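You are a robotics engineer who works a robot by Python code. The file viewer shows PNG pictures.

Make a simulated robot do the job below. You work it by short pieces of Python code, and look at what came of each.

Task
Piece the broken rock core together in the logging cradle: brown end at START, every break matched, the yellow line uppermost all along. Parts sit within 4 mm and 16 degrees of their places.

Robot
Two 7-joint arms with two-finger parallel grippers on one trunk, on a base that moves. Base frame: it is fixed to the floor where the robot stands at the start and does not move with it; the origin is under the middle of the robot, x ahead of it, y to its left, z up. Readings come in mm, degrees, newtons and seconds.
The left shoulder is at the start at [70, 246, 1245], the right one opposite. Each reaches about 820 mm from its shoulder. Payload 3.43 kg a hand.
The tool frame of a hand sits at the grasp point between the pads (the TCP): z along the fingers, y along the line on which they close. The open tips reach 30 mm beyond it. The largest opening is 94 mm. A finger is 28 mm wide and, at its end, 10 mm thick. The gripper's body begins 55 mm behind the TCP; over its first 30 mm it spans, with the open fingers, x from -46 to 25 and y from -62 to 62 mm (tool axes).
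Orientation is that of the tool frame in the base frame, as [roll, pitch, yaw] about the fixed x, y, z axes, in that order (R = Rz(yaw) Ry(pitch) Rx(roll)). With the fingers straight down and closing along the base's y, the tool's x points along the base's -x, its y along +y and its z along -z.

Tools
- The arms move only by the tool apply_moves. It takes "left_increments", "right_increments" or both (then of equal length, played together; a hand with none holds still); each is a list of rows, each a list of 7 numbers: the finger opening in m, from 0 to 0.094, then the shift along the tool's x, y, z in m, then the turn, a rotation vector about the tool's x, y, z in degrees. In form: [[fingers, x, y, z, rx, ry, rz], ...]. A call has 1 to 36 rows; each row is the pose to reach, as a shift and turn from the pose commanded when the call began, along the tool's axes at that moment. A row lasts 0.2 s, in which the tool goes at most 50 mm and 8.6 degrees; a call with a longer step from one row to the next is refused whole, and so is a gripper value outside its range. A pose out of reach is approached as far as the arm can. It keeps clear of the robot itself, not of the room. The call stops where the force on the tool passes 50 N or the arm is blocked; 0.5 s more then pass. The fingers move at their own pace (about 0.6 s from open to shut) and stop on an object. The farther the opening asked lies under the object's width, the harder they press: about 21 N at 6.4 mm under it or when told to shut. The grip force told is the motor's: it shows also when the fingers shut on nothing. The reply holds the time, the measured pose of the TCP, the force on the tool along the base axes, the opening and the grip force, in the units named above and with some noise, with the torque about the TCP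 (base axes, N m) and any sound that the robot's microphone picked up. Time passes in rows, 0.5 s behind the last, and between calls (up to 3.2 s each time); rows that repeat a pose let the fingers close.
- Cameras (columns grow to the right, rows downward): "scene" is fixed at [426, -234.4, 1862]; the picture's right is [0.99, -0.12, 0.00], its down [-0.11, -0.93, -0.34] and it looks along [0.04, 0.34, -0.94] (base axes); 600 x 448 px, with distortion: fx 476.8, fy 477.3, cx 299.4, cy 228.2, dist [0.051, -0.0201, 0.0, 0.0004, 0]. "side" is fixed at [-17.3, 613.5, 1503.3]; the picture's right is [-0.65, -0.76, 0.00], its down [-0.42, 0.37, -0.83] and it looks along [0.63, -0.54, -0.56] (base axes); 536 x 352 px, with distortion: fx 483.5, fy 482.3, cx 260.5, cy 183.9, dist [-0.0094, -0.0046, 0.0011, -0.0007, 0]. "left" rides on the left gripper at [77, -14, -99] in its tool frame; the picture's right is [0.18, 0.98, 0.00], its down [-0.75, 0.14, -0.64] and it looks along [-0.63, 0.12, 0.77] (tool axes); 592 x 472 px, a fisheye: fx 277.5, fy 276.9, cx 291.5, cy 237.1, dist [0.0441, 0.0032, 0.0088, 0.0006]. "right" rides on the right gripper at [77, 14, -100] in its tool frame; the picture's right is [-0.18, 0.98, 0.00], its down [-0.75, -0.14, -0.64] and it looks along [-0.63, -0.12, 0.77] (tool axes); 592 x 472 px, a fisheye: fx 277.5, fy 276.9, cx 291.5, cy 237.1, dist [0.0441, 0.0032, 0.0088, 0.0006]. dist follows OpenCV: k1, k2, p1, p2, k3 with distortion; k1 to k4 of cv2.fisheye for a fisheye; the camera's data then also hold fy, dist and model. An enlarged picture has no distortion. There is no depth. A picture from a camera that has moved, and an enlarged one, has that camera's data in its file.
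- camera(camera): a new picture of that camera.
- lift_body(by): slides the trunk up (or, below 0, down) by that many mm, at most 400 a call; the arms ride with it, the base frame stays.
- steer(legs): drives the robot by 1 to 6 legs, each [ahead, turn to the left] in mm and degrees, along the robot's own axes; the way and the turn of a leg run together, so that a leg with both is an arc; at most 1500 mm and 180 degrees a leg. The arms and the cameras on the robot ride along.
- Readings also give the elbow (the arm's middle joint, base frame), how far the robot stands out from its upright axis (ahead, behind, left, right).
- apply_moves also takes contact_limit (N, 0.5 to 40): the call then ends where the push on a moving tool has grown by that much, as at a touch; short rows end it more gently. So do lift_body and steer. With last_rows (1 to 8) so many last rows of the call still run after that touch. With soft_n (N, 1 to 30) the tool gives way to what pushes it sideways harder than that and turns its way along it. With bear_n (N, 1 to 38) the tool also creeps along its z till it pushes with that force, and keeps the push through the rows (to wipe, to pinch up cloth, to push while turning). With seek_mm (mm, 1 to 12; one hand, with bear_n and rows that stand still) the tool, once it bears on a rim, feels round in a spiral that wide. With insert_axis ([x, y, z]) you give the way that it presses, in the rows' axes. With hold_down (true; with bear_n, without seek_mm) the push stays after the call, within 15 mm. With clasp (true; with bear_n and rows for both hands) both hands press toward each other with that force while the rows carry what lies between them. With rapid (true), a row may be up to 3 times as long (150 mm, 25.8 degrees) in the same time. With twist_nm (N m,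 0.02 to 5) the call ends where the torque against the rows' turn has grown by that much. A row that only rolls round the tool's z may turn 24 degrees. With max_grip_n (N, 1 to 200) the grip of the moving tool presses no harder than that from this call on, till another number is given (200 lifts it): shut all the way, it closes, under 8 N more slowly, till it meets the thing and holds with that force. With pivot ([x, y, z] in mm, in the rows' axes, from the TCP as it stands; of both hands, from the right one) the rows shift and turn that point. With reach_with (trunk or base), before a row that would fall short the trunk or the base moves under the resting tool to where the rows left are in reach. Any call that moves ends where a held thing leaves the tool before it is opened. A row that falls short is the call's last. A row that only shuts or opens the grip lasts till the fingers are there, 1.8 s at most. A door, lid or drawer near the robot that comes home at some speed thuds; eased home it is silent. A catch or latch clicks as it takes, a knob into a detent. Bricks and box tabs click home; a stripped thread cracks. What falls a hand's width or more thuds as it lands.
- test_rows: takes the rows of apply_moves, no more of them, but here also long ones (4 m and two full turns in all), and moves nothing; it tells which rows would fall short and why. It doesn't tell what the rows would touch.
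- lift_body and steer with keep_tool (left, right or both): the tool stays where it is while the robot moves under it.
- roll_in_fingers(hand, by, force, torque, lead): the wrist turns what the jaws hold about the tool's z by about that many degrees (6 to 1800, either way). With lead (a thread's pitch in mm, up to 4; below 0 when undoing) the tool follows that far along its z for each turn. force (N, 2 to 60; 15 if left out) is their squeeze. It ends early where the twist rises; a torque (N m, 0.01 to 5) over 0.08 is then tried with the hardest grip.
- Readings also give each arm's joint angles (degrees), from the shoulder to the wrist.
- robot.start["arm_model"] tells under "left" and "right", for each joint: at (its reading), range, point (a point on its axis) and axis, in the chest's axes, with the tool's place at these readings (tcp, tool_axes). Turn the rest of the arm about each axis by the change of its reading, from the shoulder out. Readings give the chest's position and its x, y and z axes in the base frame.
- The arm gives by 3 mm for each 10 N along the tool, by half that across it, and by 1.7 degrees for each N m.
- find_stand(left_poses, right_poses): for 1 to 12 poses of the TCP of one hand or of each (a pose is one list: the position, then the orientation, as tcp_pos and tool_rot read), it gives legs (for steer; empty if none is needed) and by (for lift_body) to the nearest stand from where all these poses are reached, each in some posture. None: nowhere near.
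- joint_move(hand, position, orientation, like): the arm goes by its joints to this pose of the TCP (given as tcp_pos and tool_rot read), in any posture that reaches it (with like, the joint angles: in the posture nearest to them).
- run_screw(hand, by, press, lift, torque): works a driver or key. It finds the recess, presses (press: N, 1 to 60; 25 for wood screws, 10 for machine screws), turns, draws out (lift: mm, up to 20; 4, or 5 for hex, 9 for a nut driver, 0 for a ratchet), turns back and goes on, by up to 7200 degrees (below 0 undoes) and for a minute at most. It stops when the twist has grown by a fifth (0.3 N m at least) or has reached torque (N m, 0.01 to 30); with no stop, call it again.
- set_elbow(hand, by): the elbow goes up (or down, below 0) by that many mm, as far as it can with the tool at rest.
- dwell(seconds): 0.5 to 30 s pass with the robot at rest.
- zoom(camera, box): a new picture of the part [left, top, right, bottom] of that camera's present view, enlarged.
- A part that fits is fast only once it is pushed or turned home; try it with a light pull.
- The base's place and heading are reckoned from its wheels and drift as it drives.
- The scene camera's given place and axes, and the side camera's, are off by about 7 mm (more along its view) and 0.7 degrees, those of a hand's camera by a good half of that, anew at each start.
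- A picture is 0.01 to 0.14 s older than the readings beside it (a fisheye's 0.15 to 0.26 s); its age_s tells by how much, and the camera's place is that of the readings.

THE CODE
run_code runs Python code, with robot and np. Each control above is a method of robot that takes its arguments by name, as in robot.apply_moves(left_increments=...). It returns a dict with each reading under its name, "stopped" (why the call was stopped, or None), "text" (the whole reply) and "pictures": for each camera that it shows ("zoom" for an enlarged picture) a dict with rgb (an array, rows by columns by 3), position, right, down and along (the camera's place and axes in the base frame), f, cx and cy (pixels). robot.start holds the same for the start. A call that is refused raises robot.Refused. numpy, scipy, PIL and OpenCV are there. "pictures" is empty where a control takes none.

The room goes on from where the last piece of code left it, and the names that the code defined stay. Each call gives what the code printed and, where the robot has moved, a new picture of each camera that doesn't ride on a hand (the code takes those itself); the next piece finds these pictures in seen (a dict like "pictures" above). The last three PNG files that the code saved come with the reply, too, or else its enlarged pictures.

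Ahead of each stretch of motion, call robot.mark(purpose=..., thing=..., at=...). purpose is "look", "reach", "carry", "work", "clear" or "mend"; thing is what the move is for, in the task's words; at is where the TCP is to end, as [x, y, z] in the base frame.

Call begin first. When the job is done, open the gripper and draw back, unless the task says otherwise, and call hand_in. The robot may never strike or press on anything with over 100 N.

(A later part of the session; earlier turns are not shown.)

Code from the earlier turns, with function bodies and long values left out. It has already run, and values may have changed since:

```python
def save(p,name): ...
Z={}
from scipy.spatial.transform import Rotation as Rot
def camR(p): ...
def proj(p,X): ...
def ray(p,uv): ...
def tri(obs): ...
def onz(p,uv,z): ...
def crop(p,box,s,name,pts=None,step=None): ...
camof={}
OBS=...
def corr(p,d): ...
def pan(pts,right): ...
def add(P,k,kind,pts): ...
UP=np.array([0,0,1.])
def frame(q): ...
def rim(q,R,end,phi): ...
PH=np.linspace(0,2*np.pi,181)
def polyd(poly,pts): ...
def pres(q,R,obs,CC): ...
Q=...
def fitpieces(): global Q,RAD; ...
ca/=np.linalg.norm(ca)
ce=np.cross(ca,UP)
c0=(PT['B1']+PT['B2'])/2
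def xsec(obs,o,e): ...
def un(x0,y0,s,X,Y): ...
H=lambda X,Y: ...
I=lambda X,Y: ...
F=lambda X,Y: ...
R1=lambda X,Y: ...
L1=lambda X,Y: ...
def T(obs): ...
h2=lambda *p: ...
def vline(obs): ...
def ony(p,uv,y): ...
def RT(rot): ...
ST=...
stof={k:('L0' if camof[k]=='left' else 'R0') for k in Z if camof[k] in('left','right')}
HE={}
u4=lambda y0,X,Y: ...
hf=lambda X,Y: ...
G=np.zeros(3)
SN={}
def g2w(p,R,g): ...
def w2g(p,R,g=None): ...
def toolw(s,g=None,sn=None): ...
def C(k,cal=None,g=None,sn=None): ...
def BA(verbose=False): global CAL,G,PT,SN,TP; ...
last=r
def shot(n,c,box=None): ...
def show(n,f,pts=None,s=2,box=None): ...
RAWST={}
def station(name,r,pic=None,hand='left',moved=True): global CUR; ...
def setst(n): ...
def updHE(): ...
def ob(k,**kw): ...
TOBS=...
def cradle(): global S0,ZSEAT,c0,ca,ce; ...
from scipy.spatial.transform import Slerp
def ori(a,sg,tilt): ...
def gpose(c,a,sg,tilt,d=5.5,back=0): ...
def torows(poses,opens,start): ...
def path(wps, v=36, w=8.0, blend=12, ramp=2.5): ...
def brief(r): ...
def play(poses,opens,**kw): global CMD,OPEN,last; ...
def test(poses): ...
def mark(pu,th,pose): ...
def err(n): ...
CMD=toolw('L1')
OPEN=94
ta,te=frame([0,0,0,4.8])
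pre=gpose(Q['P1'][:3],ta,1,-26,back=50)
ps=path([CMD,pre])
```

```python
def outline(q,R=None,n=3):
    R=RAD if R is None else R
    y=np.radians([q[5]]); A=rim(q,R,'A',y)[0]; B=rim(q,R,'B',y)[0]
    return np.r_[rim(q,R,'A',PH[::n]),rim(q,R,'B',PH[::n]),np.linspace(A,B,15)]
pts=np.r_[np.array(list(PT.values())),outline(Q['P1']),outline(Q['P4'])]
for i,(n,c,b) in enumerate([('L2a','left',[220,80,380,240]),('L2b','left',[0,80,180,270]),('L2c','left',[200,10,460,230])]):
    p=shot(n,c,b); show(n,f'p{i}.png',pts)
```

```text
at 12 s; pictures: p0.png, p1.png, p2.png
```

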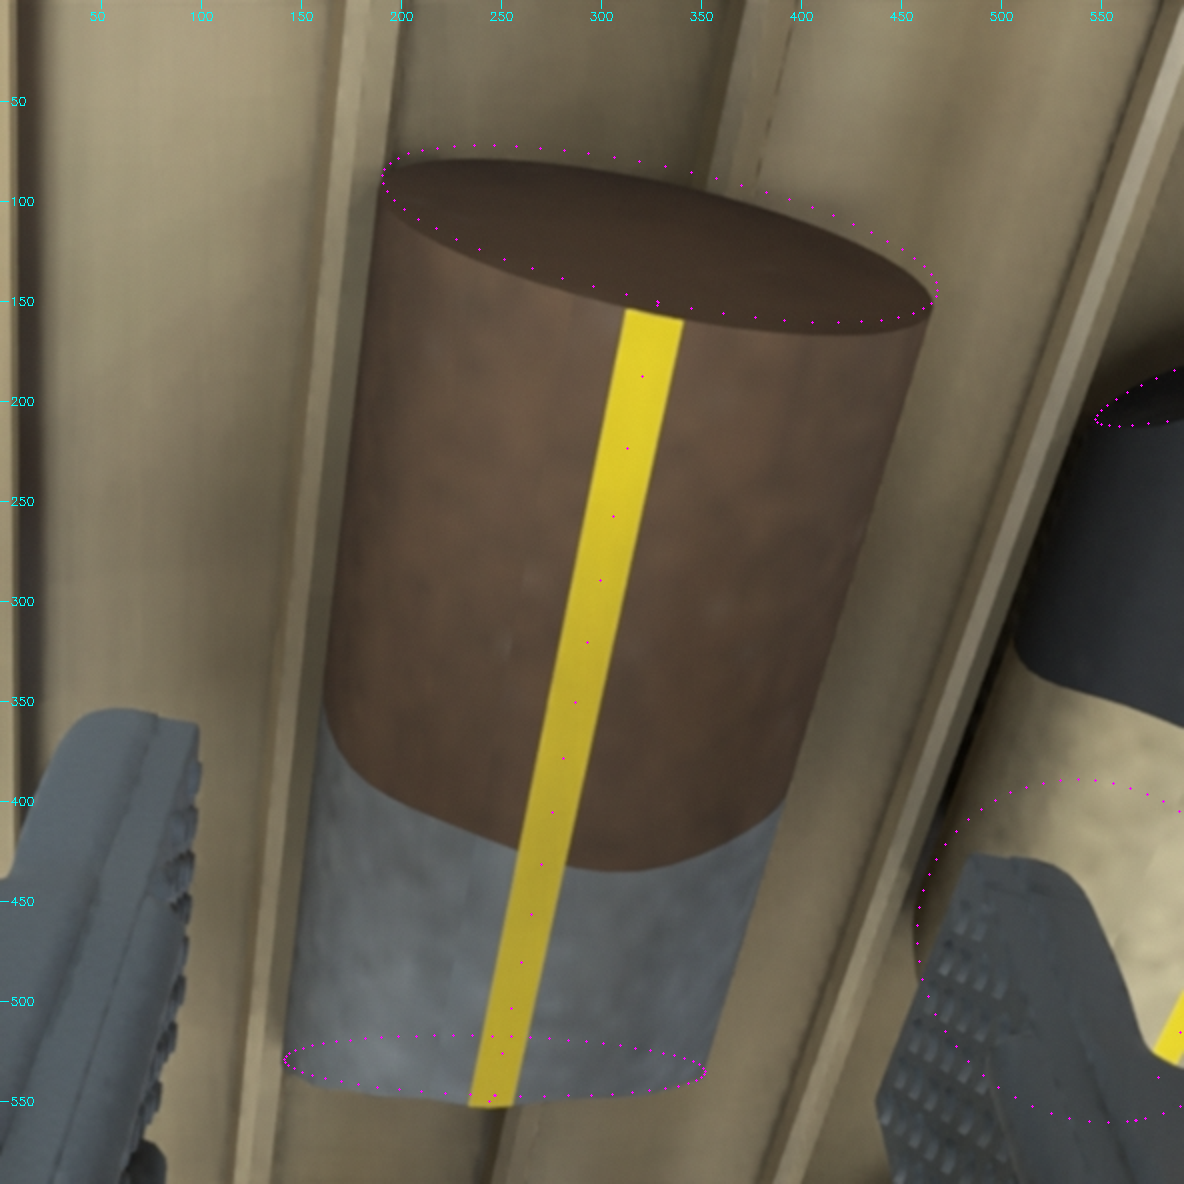

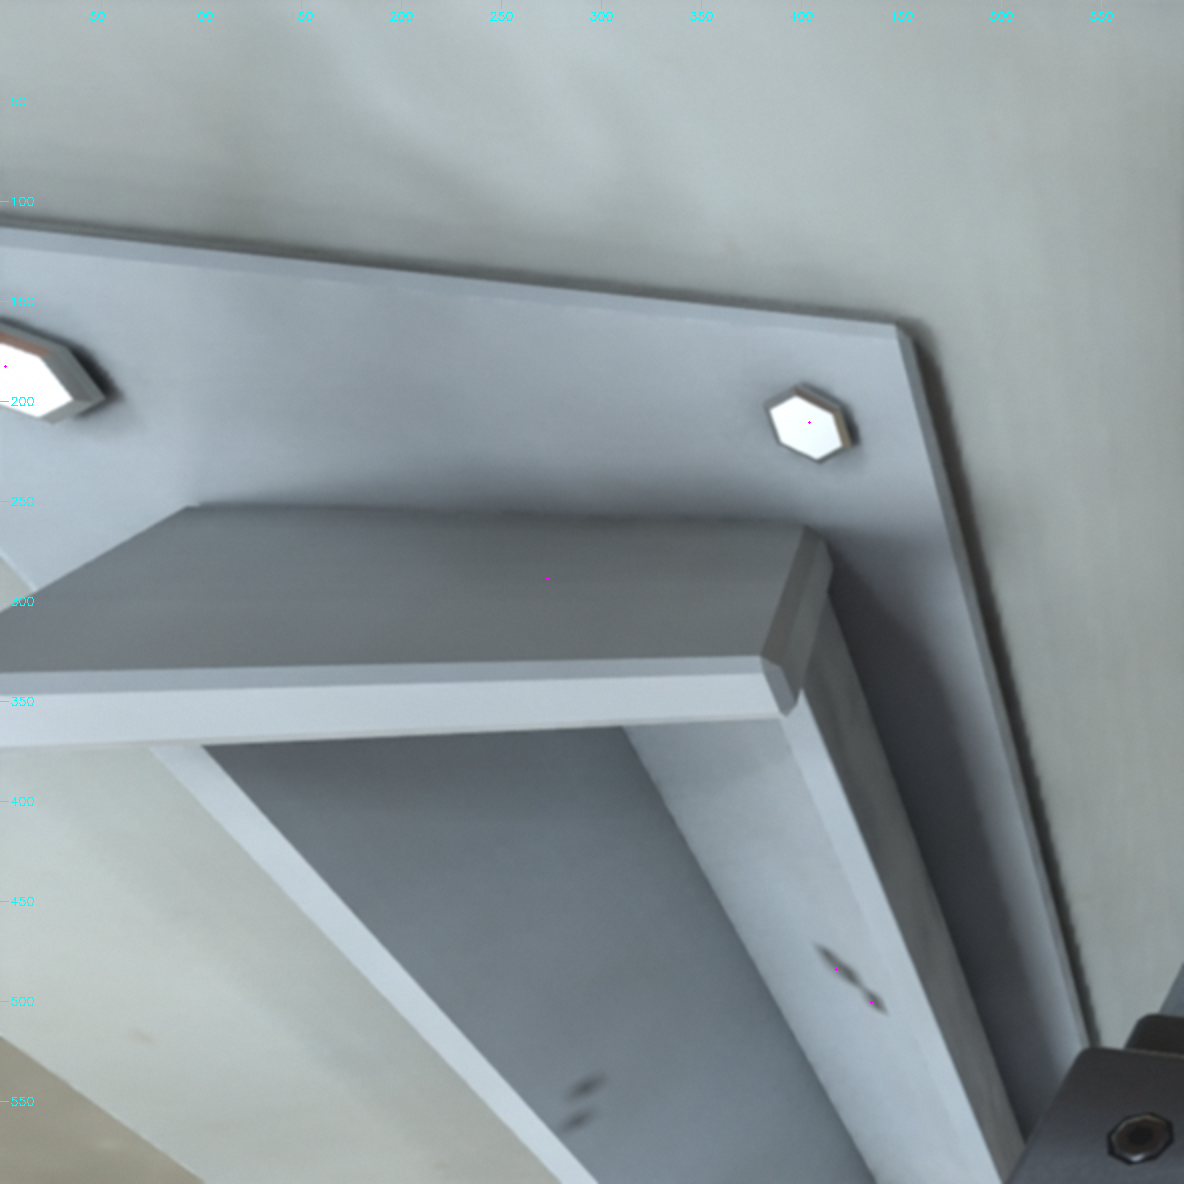

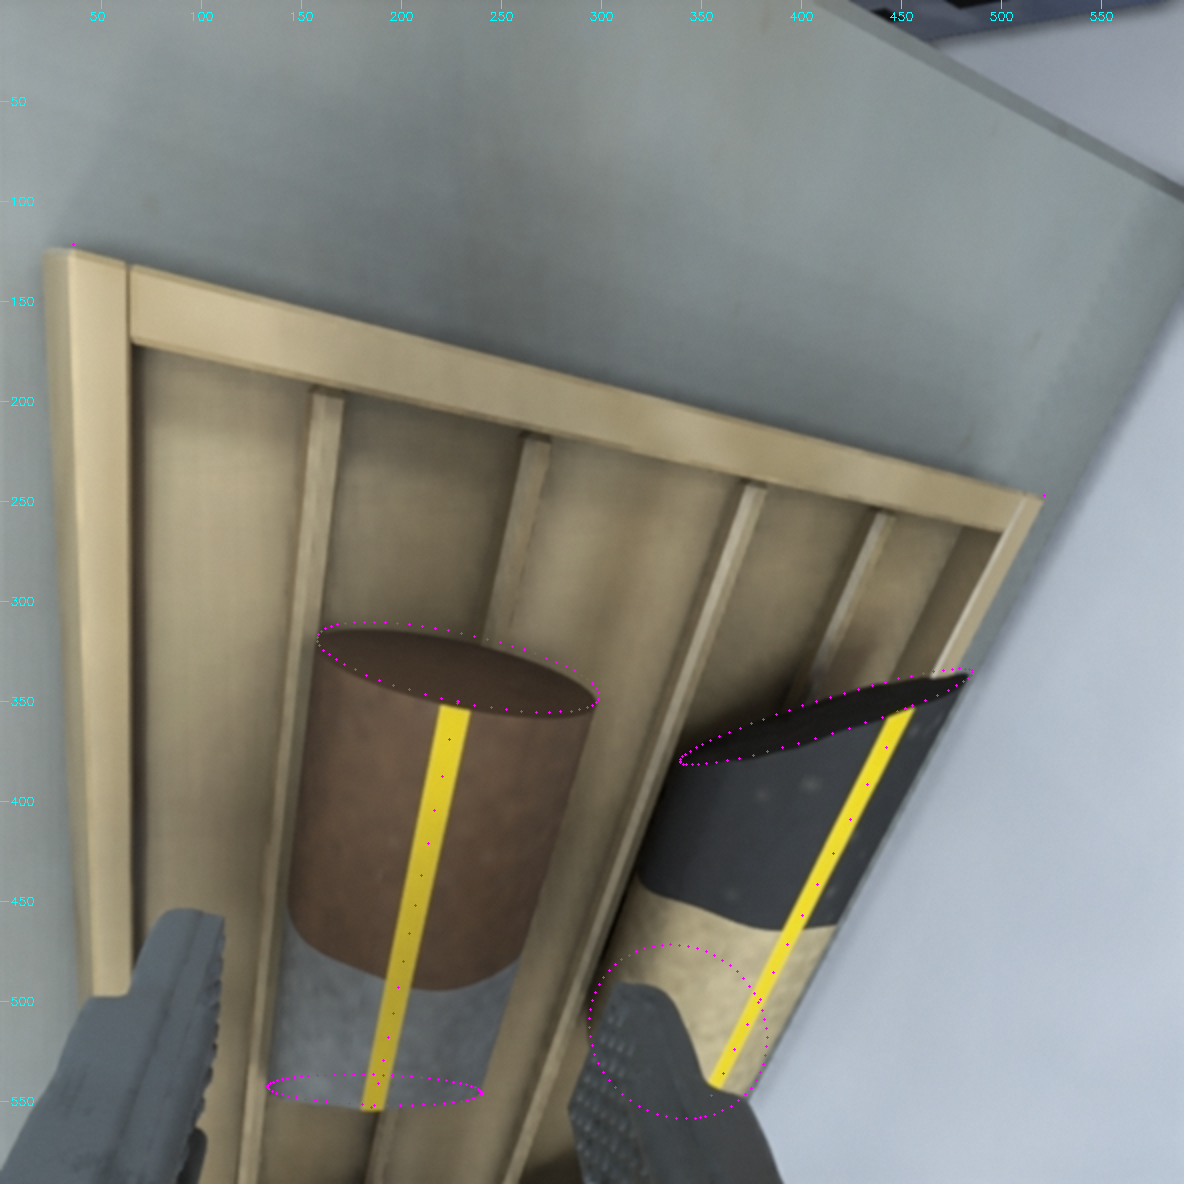

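```python
ob('L2a',Y1a=(655,315),Y1b=(490,1106)); ob('L2b',B2=(806,426),S1=(838,967),S2=(874,1000)); ob('L2c',T1=(69,250),T3=(1041,498),Y4a=(902,712))
hs=lambda *p:[hf(*x) for x in p]
add('P1','L2a','A',hs((381,188),(420,163),(490,158),(600,169),(720,195),(840,236),(934,305),(840,335),(730,326),(540,286),(440,243)))
add('P1','L2a','sil',hs((376,230),(324,700),(285,1050),(925,345),(785,803),(708,1060))); add('P1','L2a','yA',hs((655,315))); add('P1','L2a','yB',hs((490,1106)))
add('P4','L2c','yA',hs((902,712))); add('P4','L2c','A',hs((682,760),(740,729),(840,696),(930,679),(969,676),(800,750)))
updHE(); BA(); fitpieces(); cradle()
ta,te=frame(Q['P1']); t0=Q['P1'][:3]*[1,1,0]
K=lambda X,Y:('k',un(90,130,4,X,Y)); R4=lambda X,Y:('r4',un(300,130,4,X-720,Y))
print('rail top outer',xsec([K(190,403),R4(1103,375),('L2c',hf(314,392))],t0,te))
print('rail top inner',xsec([K(163,380),R4(1097,398),('L2c',hf(333,396))],t0,te))
print('rail foot',xsec([K(205,417),R4(1085,357),('L2c',hf(309,388))],t0,te))
print('floor corner',tri([(C('r4'),R4(1150,197)[1]),(C('a'),(38,140))]), xsec([R4(1150,197),('L2c',hf(140,350))],t0,te))
```

```text
HE [ 77.23 -14.08 -99.34] [0.5  0.53 0.19]
R0 rf2 ('t', -1, 1) [ 0.94 -4.86]
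{'scene': array([ 1.4 , -5.22, 12.67,  0.59,  0.35, -0.16]), 'side': array([-0.11,  2.05,  0.74, -0.12,  0.18, -0.31]), 'left': array([-2.19, -1.73, -7.41,  0.11, -0.58,  0.1 ]), 'right': array([-0.51,  2.54,  2.17, -0.56, -0.12, -0.16])} 
G [-2.81  5.97  0.54] [0.7  0.57 0.12] TP [ 13.63  47.31  30.08  23.55  21.51  39.17 -62.47] 
SN {'L0': array([-0.17,  0.13,  0.  ,  0.  ,  0.01, -0.08]), 'L1': array([ 0.02, -0.18, -0.01, -0.01,  0.04, -0.01]), 'L2': array([-0.03,  0.18,  0.12, -0.01,  0.  , -0.01]), 'R0': array([ 0.16, -0.2 , -0.08,  0.02, -0.06, -0.03])} 
sd left [0.19 0.52 0.76 0.1  0.08 0.08] sd pt [0.66 0.49 0.98] B1 [420.19 363.51 860.31] Y1a [598.83 384.84 905.48] T4 [805.46 -54.61 868.91]
[ 25.2  883.5    4.76] 0.7129999344343796
P1 [615.52 339.2  883.4    4.76  47.03 -30.38   0.    -0.    -0.11   0.58] 2.608041614479495
P4 [710.67 346.9  883.59   4.75  41.92 -14.93   0.4    0.49   0.33  -0.39] 1.6653386393820813
P3 [628.7  181.   883.5    4.81  46.68  44.65  -0.31   0.37   0.61  -0.11] 2.398657372212023
P6 [723.86 188.49 883.48   4.81  43.46  29.9    0.01   0.6   -0.03   0.02] 0.7304234963679972
P5 [642.    22.18 883.47   4.8   47.11  60.45  -0.58   0.     0.53   0.06] 2.1727338084614556
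P2 [737.2   29.33 883.56   4.61  41.65 -60.84  -0.18  -0.45   0.53  -0.04] 3.5838799040448777
cradle yaw 5.150135574804017 [454.89 366.62   0.  ] [-25.52 890.32] [  0.33 864.27] [ 26.04 890.  ] S0 -21.493379481191035 end -567.4170544653106 seat 899.907591834458
rail top outer (array([-23.18, 862.05]), array([ 0.14, -0.16,  0.02]))
rail top inner (array([-20.42, 863.2 ]), array([-0.07,  0.08, -0.01]))
rail foot (array([-22.49, 857.98]), array([-0.32,  0.37, -0.05]))
floor corner (array([556.78, 399.75, 869.71]), [3.7, 3.7]) (array([-51.69, 866.47]), array([0., 0.]))
at 12 s; pictures: none, as the robot has not moved
```

```python
CMD=toolw('L2')
gp=gpose(Q['P1'][:3],ta,1,-26)
mark('reach','brown-grey core piece',gp)
ps=path([CMD,gp],v=16)
play(ps+[gp]*3,[60]*(len(ps)+1)+[40,40])
station('L3',last); err('L3')
shot('L3a','left',[215,60,395,270]); show('L3a','p0.png',outline(Q['P1']))
shot('L3s','side',[100,215,200,295]); show('L3s','p1.png',outline(Q['P1']))
```

```text
t 14.2 stop None | p [604.84 337.82 905.6 ] F [0.4, -0.8, 0.6] M [0.02, 0.01, 0.0] open 50.9 20.9 | J [99.2, 0.5, -68.2, 122.2, 144.1, -78.9, -162.8] elb [488.3, 23.4, 1213.0] chest z 1175.6
    left_mean force: [-0.01, -0.05, 0.21]
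    right_mean force: [0.3, -0.07, -0.06]
    left joints allow a turn about the tool's z of: [30.0, -360.0]
measured-commanded [-0.61  0.8  -0.77] [-0.34  0.34 -0.12]
at 14 s; pictures: scene, side, p0.png, p1.png
```

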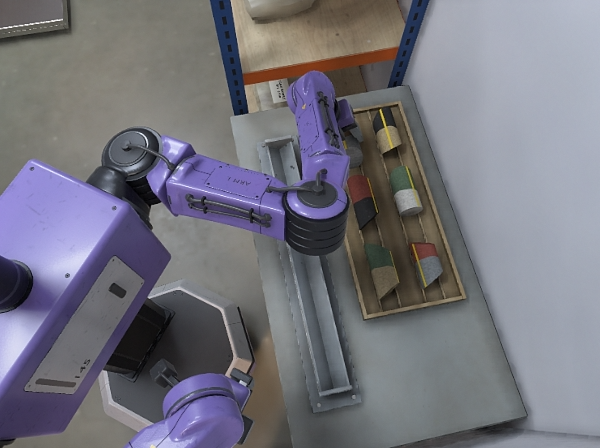

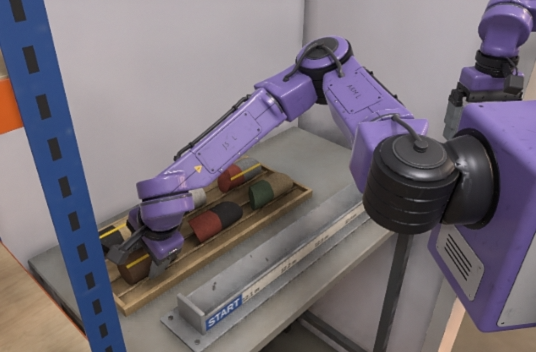

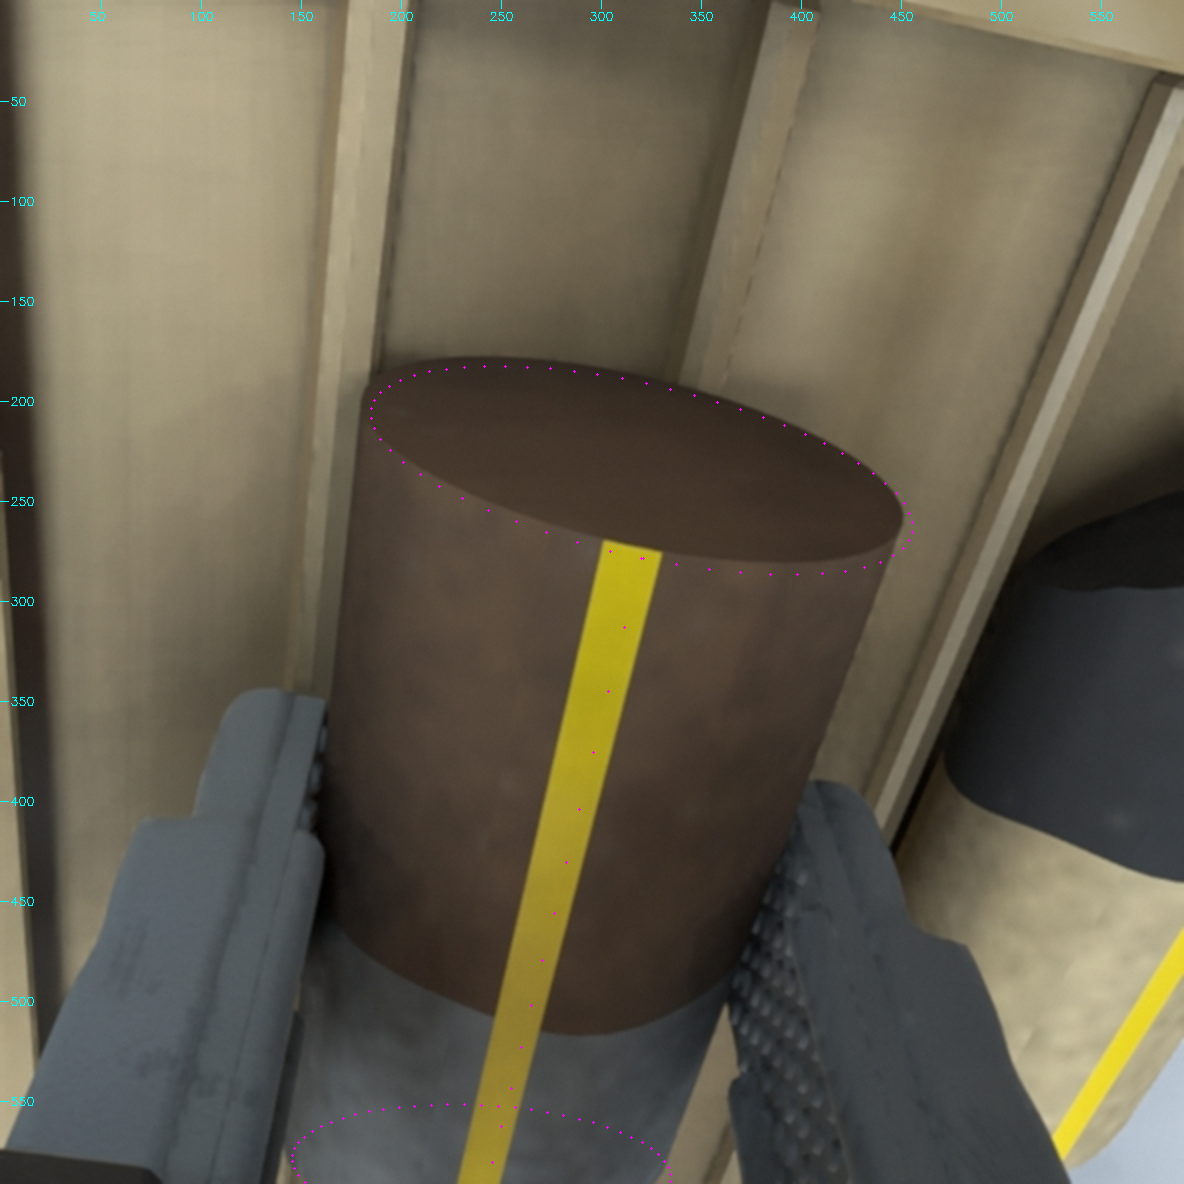

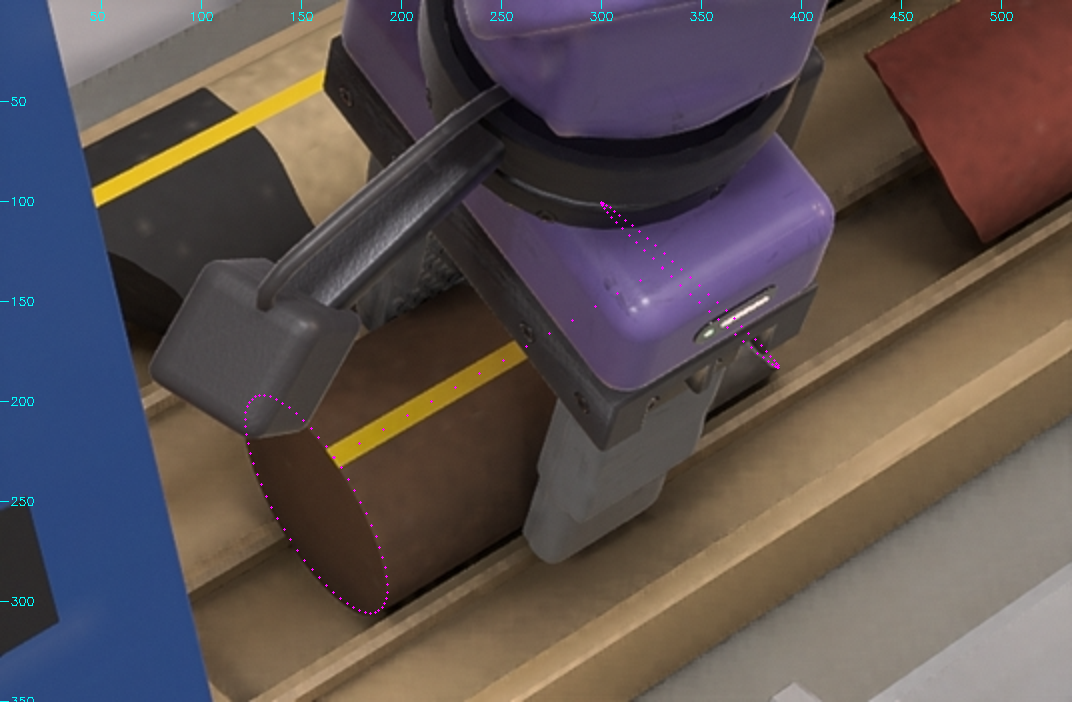

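```python
def seat(s,dz=0,de=0): return c0+ca*s+ce*(.27+de)+UP*(ZSEAT+dz)
def cpath(wps,d=5.5,**kw):
    # waypoints are (piece centre, tool rotation): the path of the held piece's centre is the smooth one
    start=(CMD[0]+CMD[1][:,2]*(30-d),CMD[1])
    return [(p-R[:,2]*(30-d),R) for p,R in path([start]+wps,**kw)]
s1=S0-Q['P1'][4]
c=Q['P1'][:3]
ps=cpath([(c+UP*35,ori(ta,1,-23)),(c+UP*60-te*30-ta*6,ori(ta,1,-16)),(seat(s1-6,48),ori(ca,1,3)),(seat(s1-6,14),ori(ca,1,4))],v=30)
test(ps)
mark('carry','brown-grey core piece',gpose(seat(s1),ca,1,4))
play(ps,40)
station('L4',last); err('L4')
def usecmd(n):
    p,R=w2g(*CMD); ST[n]=dict(p=p,R=R,moved=True); RAWST.pop(n,None)
usecmd('L4')
def cradlepts(sa,sb):
    return np.array([c0+ca*s+ce*e+UP*z for s in np.arange(sa,sb,-6.) for e,z in [(-25.5,890.2),(26.05,890.2),(.3,864.3),(-29.5,890.4),(29.9,890.4)]]+list(PT.values()))
shot('L4a','left',[215,60,395,270]); show('L4a','p0.png',cradlepts(S0,-200))
shot('L4b','left',[210,30,430,190]); show('L4b','p1.png',cradlepts(S0,-200))
shot('L4s','side',[150,245,270,345]); show('L4s','p2.png')
```

```text
11 rows: every row is in reach
t 17.0 stop None | p [464.97 291.4  939.5 ] F [-0.3, 0.0, -5.0] M [0.0, -0.02, 0.02] open 50.9 21.3 | J [100.8, -13.2, -75.5, 137.3, 113.7, -88.9, -147.7] elb [448.0, -35.5, 1222.5] chest z 1174.6
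    left joints allow a turn about the tool's z of: [50.0, -320.0]
measured-commanded [ 0.2  -0.1   1.67] [-0.18  0.16 -0.02]
at 17 s; pictures: scene, side, p0.png, p1.png, p2.png
```

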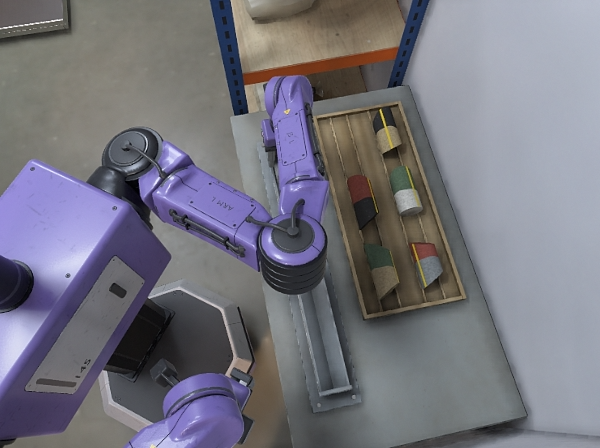

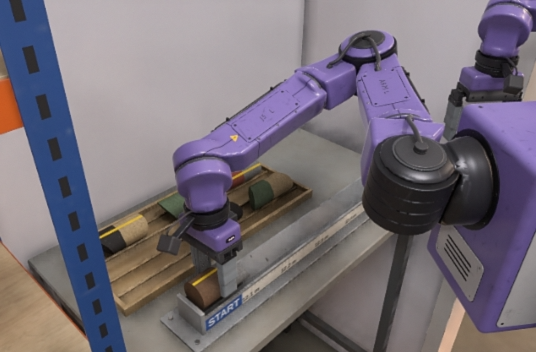

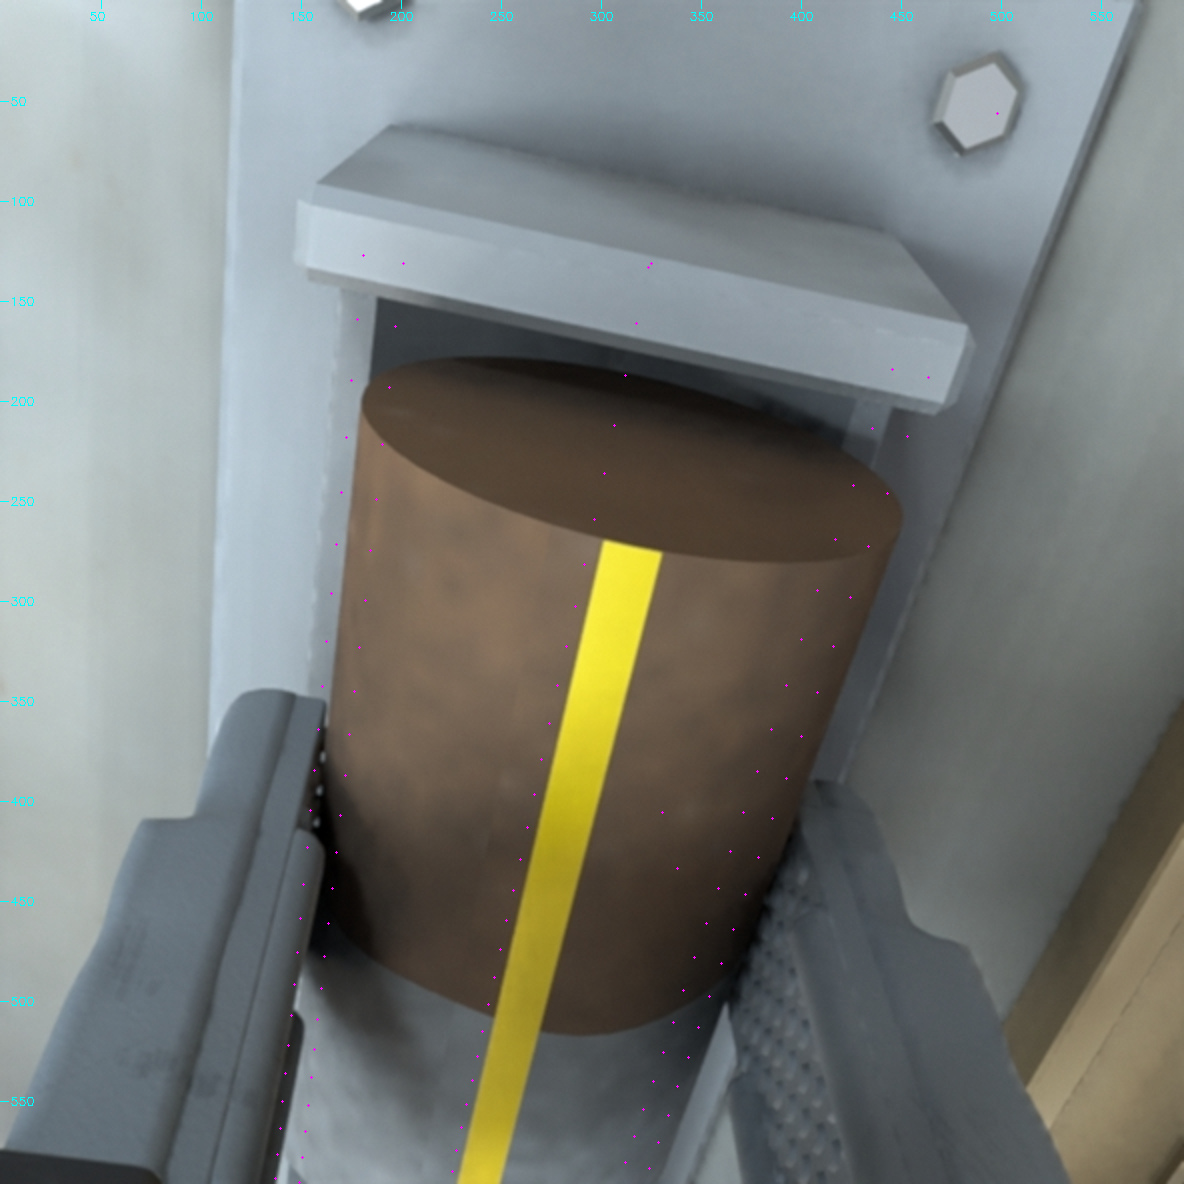

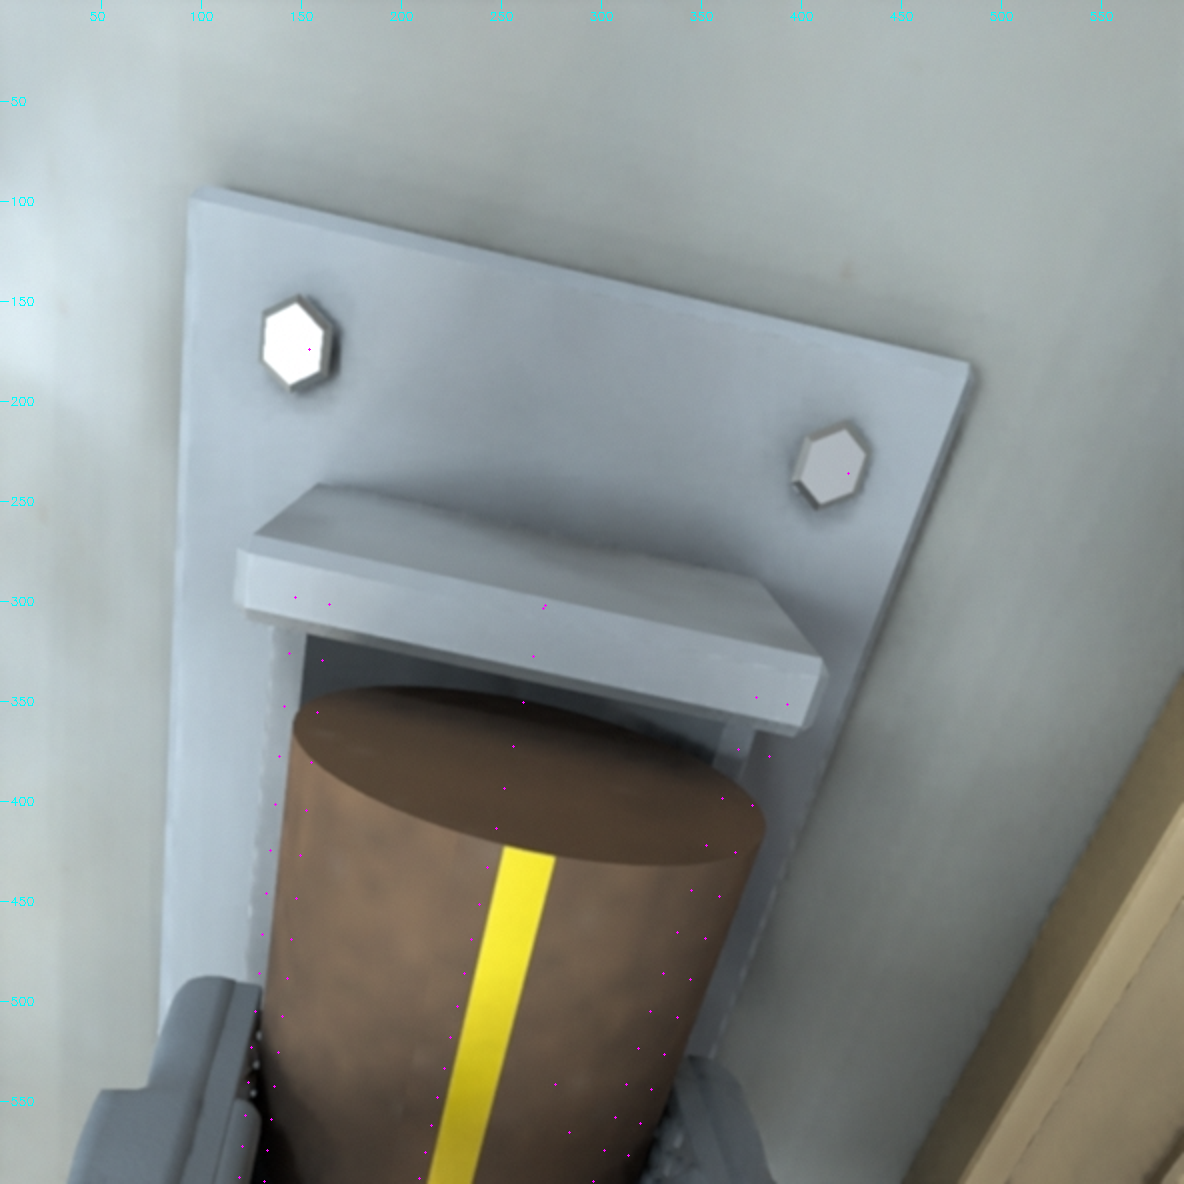

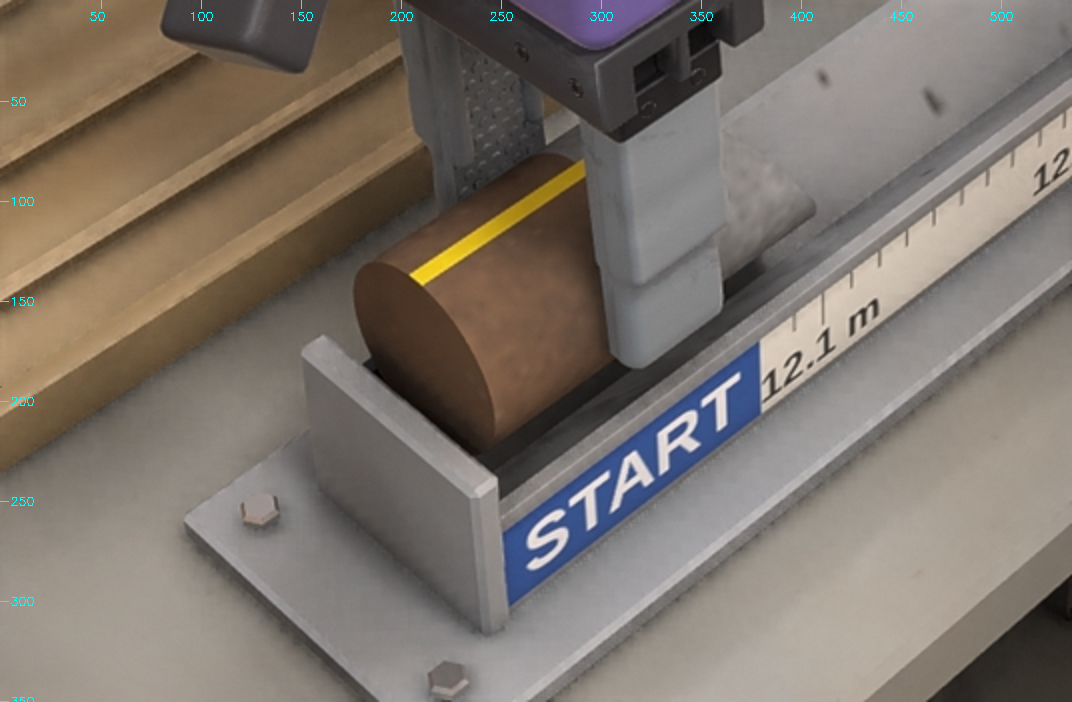

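```python
import inspect
ob('L4b',B1=(293,343),B2=(832,467),H1=(529,851)); ob('L4s',H1=(417,281),B1=(448,676),B2=(260,507)); ob('L3a',Y1a=(633,547))
TOBS+=[('L4','L4s',('s',2,-1),hf(576,88)),('L4','L4s',('s',1,-1),hf(521,52)),('L3','L3s',('s',2,-1),hf(582,402)),('L3','L3s',('s',1,-1),hf(527,334)),('L3','L3s',('s',2,1),hf(346,96))]
def toolw(s,g=None,sn=None):
    g=G if g is None else g; sn=SN if sn is None else sn
    p,R=ST[s]['p'],ST[s]['R']
    if ST[s]['moved']: p,R=g2w(p,R,g)
    if s in sn: p=p+2*sn[s][:3]; R=Rot.from_rotvec(np.radians(2.5*sn[s][3:])).as_matrix()@R
    return p,R
Gold=G.copy()
BA(); fitpieces(); cradle()
def cr(p): return np.array([(p-c0)@ce,(p-c0)@ca,p[2]])
p,R=toolw('L4'); print('tool',p-CMD[0],Rot.from_matrix(R@CMD[1].T).as_rotvec(degrees=True))
p3,R3=toolw('L3'); cin=R3.T@(Q['P1'][:3]-p3); print('in hand',cin,R3.T@frame(Q['P1'])[0]*57.3)
print('centre',cr(p+R@cin),'yellow end',cr(PT['H1']))
```

```text
R0 rf2 ('t', -1, 1) [ 0.76 -4.02]
{'scene': array([ 1.2 , -4.62, 11.88,  0.61,  0.36, -0.12]), 'side': array([-0.37,  1.83, -0.39, -0.14,  0.2 , -0.29]), 'left': array([-2.33, -1.55, -7.5 ,  0.12, -0.51,  0.04]), 'right': array([-0.56,  2.78,  2.  , -0.49, -0.1 , -0.2 ])} 
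G [-2.1   6.1   0.47] [1.06 0.96 0.2 ] TP [ 13.63  47.32  29.94  23.57  21.49  39.16 -62.71] 
SN {'L0': array([-0.09,  0.22, -0.01, -0.  ,  0.  , -0.08]), 'L1': array([-0.35, -0.07, -0.12, -0.01,  0.03, -0.02]), 'L2': array([-0.29,  0.32, -0.07, -0.02,  0.01, -0.03]), 'L3': array([ 0.09, -0.13,  0.19, -0.05,  0.01, -0.01]), 'L4': array([ 0.64, -0.07,  0.26,  0.05, -0.01, -0.01]), 'R0': array([ 0.07, -0.38, -0.18,  0.03, -0.05, -0.03])} 
sd left [0.23 0.54 0.8  0.13 0.1  0.09] sd pt [0.91 0.81 1.04] B1 [420.23 363.78 859.98] Y1a [599.29 385.21 905.01] T4 [805.77 -55.01 868.46]
[ 25.23 883.07   4.72] 0.7057715840967009
P1 [615.91 339.42 882.97   4.73  47.12 -30.37   0.    -0.    -0.11   0.58] 2.6885390262801057
P4 [711.16 347.08 883.16   4.7   41.98 -14.88   0.4    0.5    0.33  -0.39] 1.60589032795211
P3 [628.95 180.98 883.07   4.77  46.75  44.66  -0.31   0.37   0.61  -0.11] 2.3908495555337073
P6 [724.24 188.43 883.04   4.77  43.53  29.9    0.01   0.6   -0.03   0.02] 0.7242039392540356
P5 [642.17  21.93 883.03   4.75  47.16  60.43  -0.58   0.     0.53   0.06] 2.1669271163349952
P2 [737.45  29.38 883.13   4.56  41.38 -60.77  -0.18  -0.45   0.54  -0.07] 3.5763862925001444
cradle yaw 5.122770860856617 [455.01 366.89   0.  ] [-25.55 889.95] [  0.34 863.84] [ 26.08 889.65] S0 -21.495157731340434 end -568.1009611528739 seat 899.5270187008564
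tool [2.1  0.09 0.51] [ 0.11 -0.03 -0.1 ]
in hand [-0.17  0.09 24.5 ] [57.3   0.02 -0.47]
centre [  2.37 -75.01 914.41] yellow end [  2.22 -28.64 938.92]
at 17 s; pictures: none, as the robot has not moved
```

```python
CMD=toolw('L4'); s1=S0-Q['P1'][4]+.5
mark('carry','brown-grey core piece',gpose(seat(s1),ca,1,4))
ps=cpath([(seat(s1-2.5,.9),ori(ca,1,4))],v=8)
play(ps+ps[-1:],40)
ps=[gpose(seat(s1+g,.9),ca,1,4) for g in np.arange(-2.1,2.5,.4)]
CM0=CMD
play(ps,40,contact_limit=2.5)
print(cr(CMD[0]),cr(CM0[0]))
station('L5',last); err('L5')
shot('L5b','left',[210,30,430,190]); show('L5b','p1.png',cradlepts(S0,-200))
shot('L5s','side',[150,245,270,345]); show('L5s','p2.png')
```

```text
t 18.7 stop None | p [463.55 295.61 925.6 ] F [-1.3, -0.7, 0.3] M [0.07, 0.01, -0.05] open 50.9 20.8 | J [99.8, -11.4, -73.3, 136.4, 115.1, -87.6, -149.1] elb [455.9, -26.0, 1214.4] chest z 1174.7
    left joints allow a turn about the tool's z of: [50.0, -320.0]
t 19.7 stop stopped in row 3 (left hand): the force on the tool changed by as much as was asked; the commanded pose now lies on the row's line, as far along as the tool got | p [463.55 295.71 925.6 ] F [-0.9, -0.5, -2.6] M [-0.02, -0.05, 0.0] open 50.9 20.3 | J [99.9, -11.4, -73.3, 136.5, 115.0, -87.5, -149.2] elb [455.9, -26.0, 1214.4] chest z 1174.6
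    left joints allow a turn about the tool's z of: [50.0, -320.0]
    stopped in row 3 (left hand): the force on the tool changed by as much as was asked; the commanded pose now lies on the row's line, as far along as the tool got
[  2.15 -71.66 925.6 ] [  1.98 -70.61 924.87]
measured-commanded [-1.19  0.87  0.19] [ 0.01 -0.02  0.12]
at 20 s; pictures: scene, side, p1.png, p2.png
```

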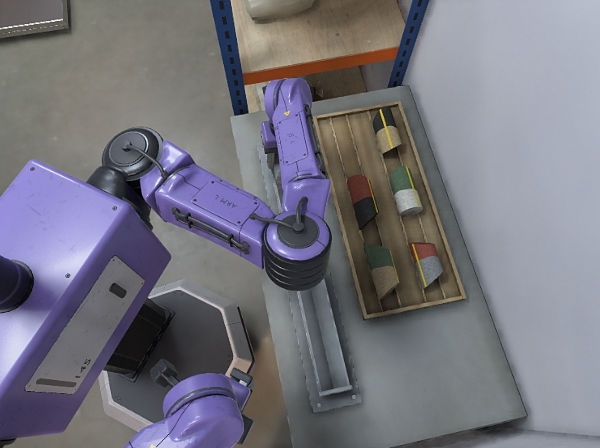

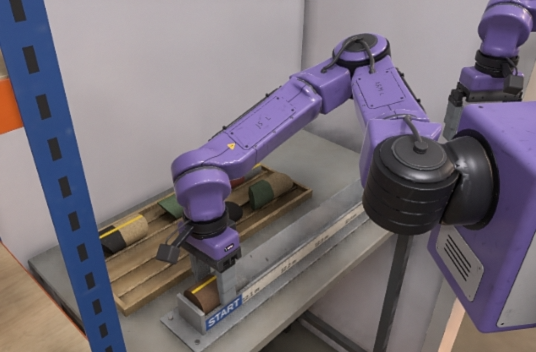

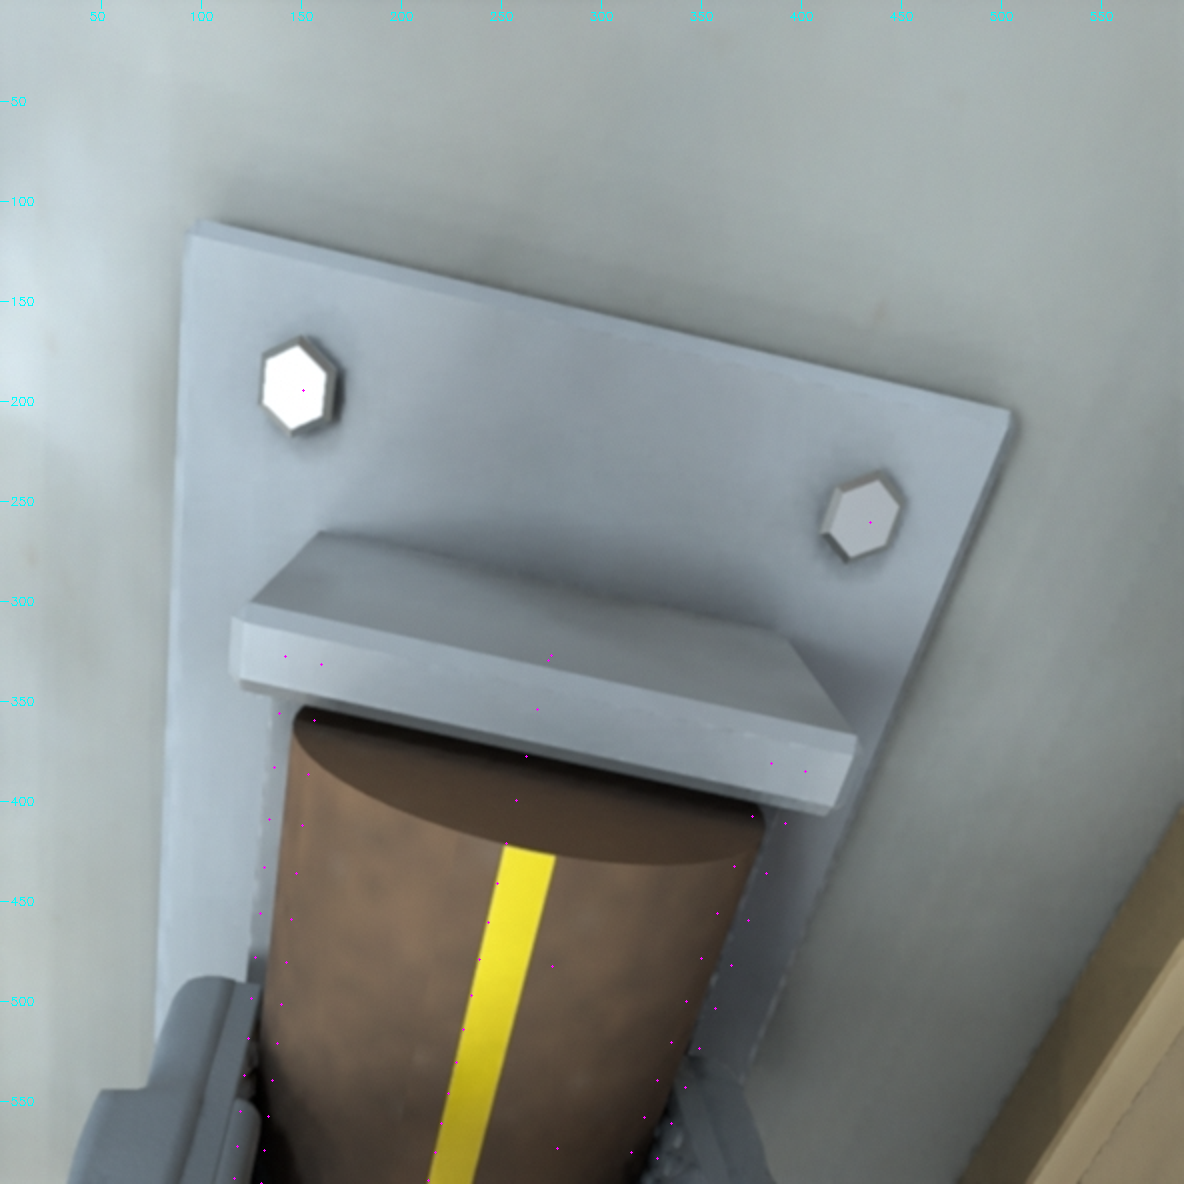

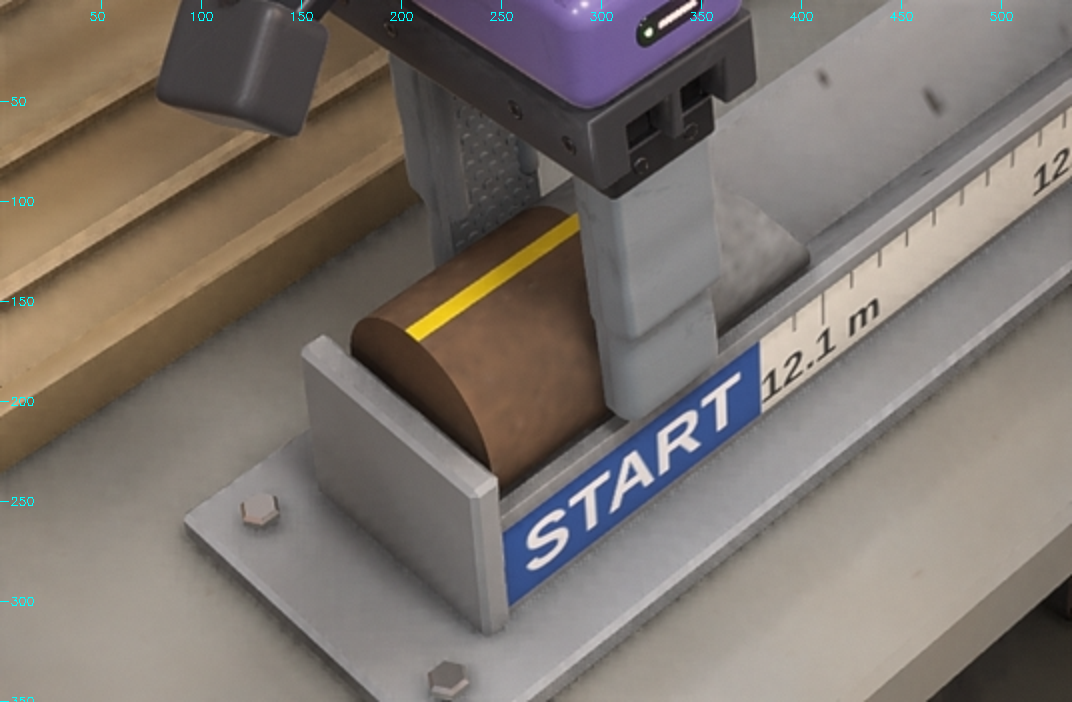

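```python
ob('L5b',B1=(295,387),B2=(864,519),H2=(529,851)); ob('L5s',H2=(413,334))
TOBS+=[('L5','L5s',('s',2,-1),hf(569,145)),('L5','L5s',('s',1,-1),hf(515,109)),('L5','L5s',('s',1,1),hf(390,27))]
BA(); fitpieces(); cradle()
p,R=toolw('L5'); p3,R3=toolw('L3'); cin=R3.T@(Q['P1'][:3]-p3)
print('centre',cr(p+R@cin),'yellow end',cr(PT['H2']),cr(PT['H1']),cin, Rot.from_matrix(R@ori(ca,1,4).T).as_rotvec(degrees=True))
```

```text
R0 rf2 ('t', -1, 1) [ 0.74 -4.05]
{'scene': array([ 1.21, -4.64, 11.3 ,  0.61,  0.36, -0.13]), 'side': array([-0.3 ,  1.83, -0.77, -0.13,  0.19, -0.29]), 'left': array([-2.32, -1.46, -7.75,  0.13, -0.51,  0.04]), 'right': array([-0.57,  2.85,  1.75, -0.5 , -0.1 , -0.2 ])} 
G [-1.75  6.08  0.49] [1.   0.95 0.19] TP [ 13.65  47.37  29.85  23.63  21.51  39.18 -62.94] 
SN {'L0': array([-0.08,  0.25, -0.03, -0.  , -0.  , -0.08]), 'L1': array([-0.47, -0.02, -0.17, -0.01,  0.03, -0.03]), 'L2': array([-0.36,  0.32, -0.11, -0.03,  0.01, -0.03]), 'L3': array([ 0.04, -0.13,  0.13, -0.05,  0.01, -0.01]), 'L4': array([ 0.49, -0.06,  0.23,  0.04, -0.02, -0.01]), 'L5': array([ 0.3 , -0.06,  0.19,  0.02,  0.02, -0.01]), 'R0': array([ 0.06, -0.42, -0.18,  0.02, -0.05, -0.03])} 
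sd left [0.22 0.53 0.76 0.13 0.09 0.09] sd pt [0.89 0.81 1.  ] B1 [420.19 363.79 860.05] Y1a [599.36 385.28 905.09] T4 [805.98 -55.15 868.52]
[ 25.24 883.14   4.72] 0.7058714252826505
P1 [615.99 339.46 883.04   4.73  47.14 -30.37   0.    -0.    -0.11   0.58] 2.6950179832379284
P4 [711.28 347.13 883.23   4.71  42.01 -14.88   0.4    0.5    0.33  -0.39] 1.6039642268545689
P3 [629.05 180.95 883.14   4.77  46.77  44.66  -0.31   0.37   0.61  -0.11] 2.401983427223362
P6 [724.39 188.41 883.11   4.77  43.55  29.9    0.01   0.6   -0.03   0.02] 0.7242917317153066
P5 [642.29  21.83 883.1    4.76  47.18  60.43  -0.58   0.     0.53   0.06] 2.1615531477639656
P2 [737.62  29.29 883.2    4.56  41.4  -60.77  -0.18  -0.45   0.54  -0.07] 3.5760300347349805
cradle yaw 5.129527252193236 [455.01 366.92   0.  ] [-25.58 890.03] [  0.32 863.92] [ 26.07 889.73] S0 -21.493182817474725 end -568.3582785806851 seat 899.6171969760327
centre [  0.16 -71.19 901.95] yellow end [ -0.04 -24.45 926.73] [  2.22 -28.65 938.98] [-0.11  0.06 24.29] [-0.27  0.3   0.15]
at 20 s; pictures: none, as the robot has not moved
```

```python
ZSEAT=901.5
CMD=toolw('L5'); CM0=CMD
ps=[(CMD[0]+ca*g,CMD[1]) for g in [.8,1.6,2.2,2.7,3.1,3.5,3.9,4.3,4.7]]
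play(ps,40,contact_limit=5)
station('L6',last); err('L6')
shot('L6b','left',[210,30,430,190]); show('L6b','p1.png',cradlepts(S0,-200))
shot('L6s','side',[150,245,270,345]); show('L6s','p2.png')
```

```text
t 21.2 stop stopped in row 5 (left hand): the force on the tool changed by as much as was asked; the commanded pose now lies on the row's line, as far along as the tool got | p [463.67 296.45 926.  ] F [-1.2, -0.3, -3.2] M [-0.08, -0.03, 0.01] open 50.9 21.5 | J [99.9, -11.1, -73.4, 136.4, 115.0, -87.4, -149.4] elb [456.1, -24.9, 1213.9] chest z 1174.6
    left joints allow a turn about the tool's z of: [50.0, -320.0]
    stopped in row 5 (left hand): the force on the tool changed by as much as was asked; the commanded pose now lies on the row's line, as far along as the tool got
measured-commanded [-0.24  0.55 -0.04] [ 0.01  0.04 -0.07]
at 21 s; pictures: scene, side, p1.png, p2.png
```

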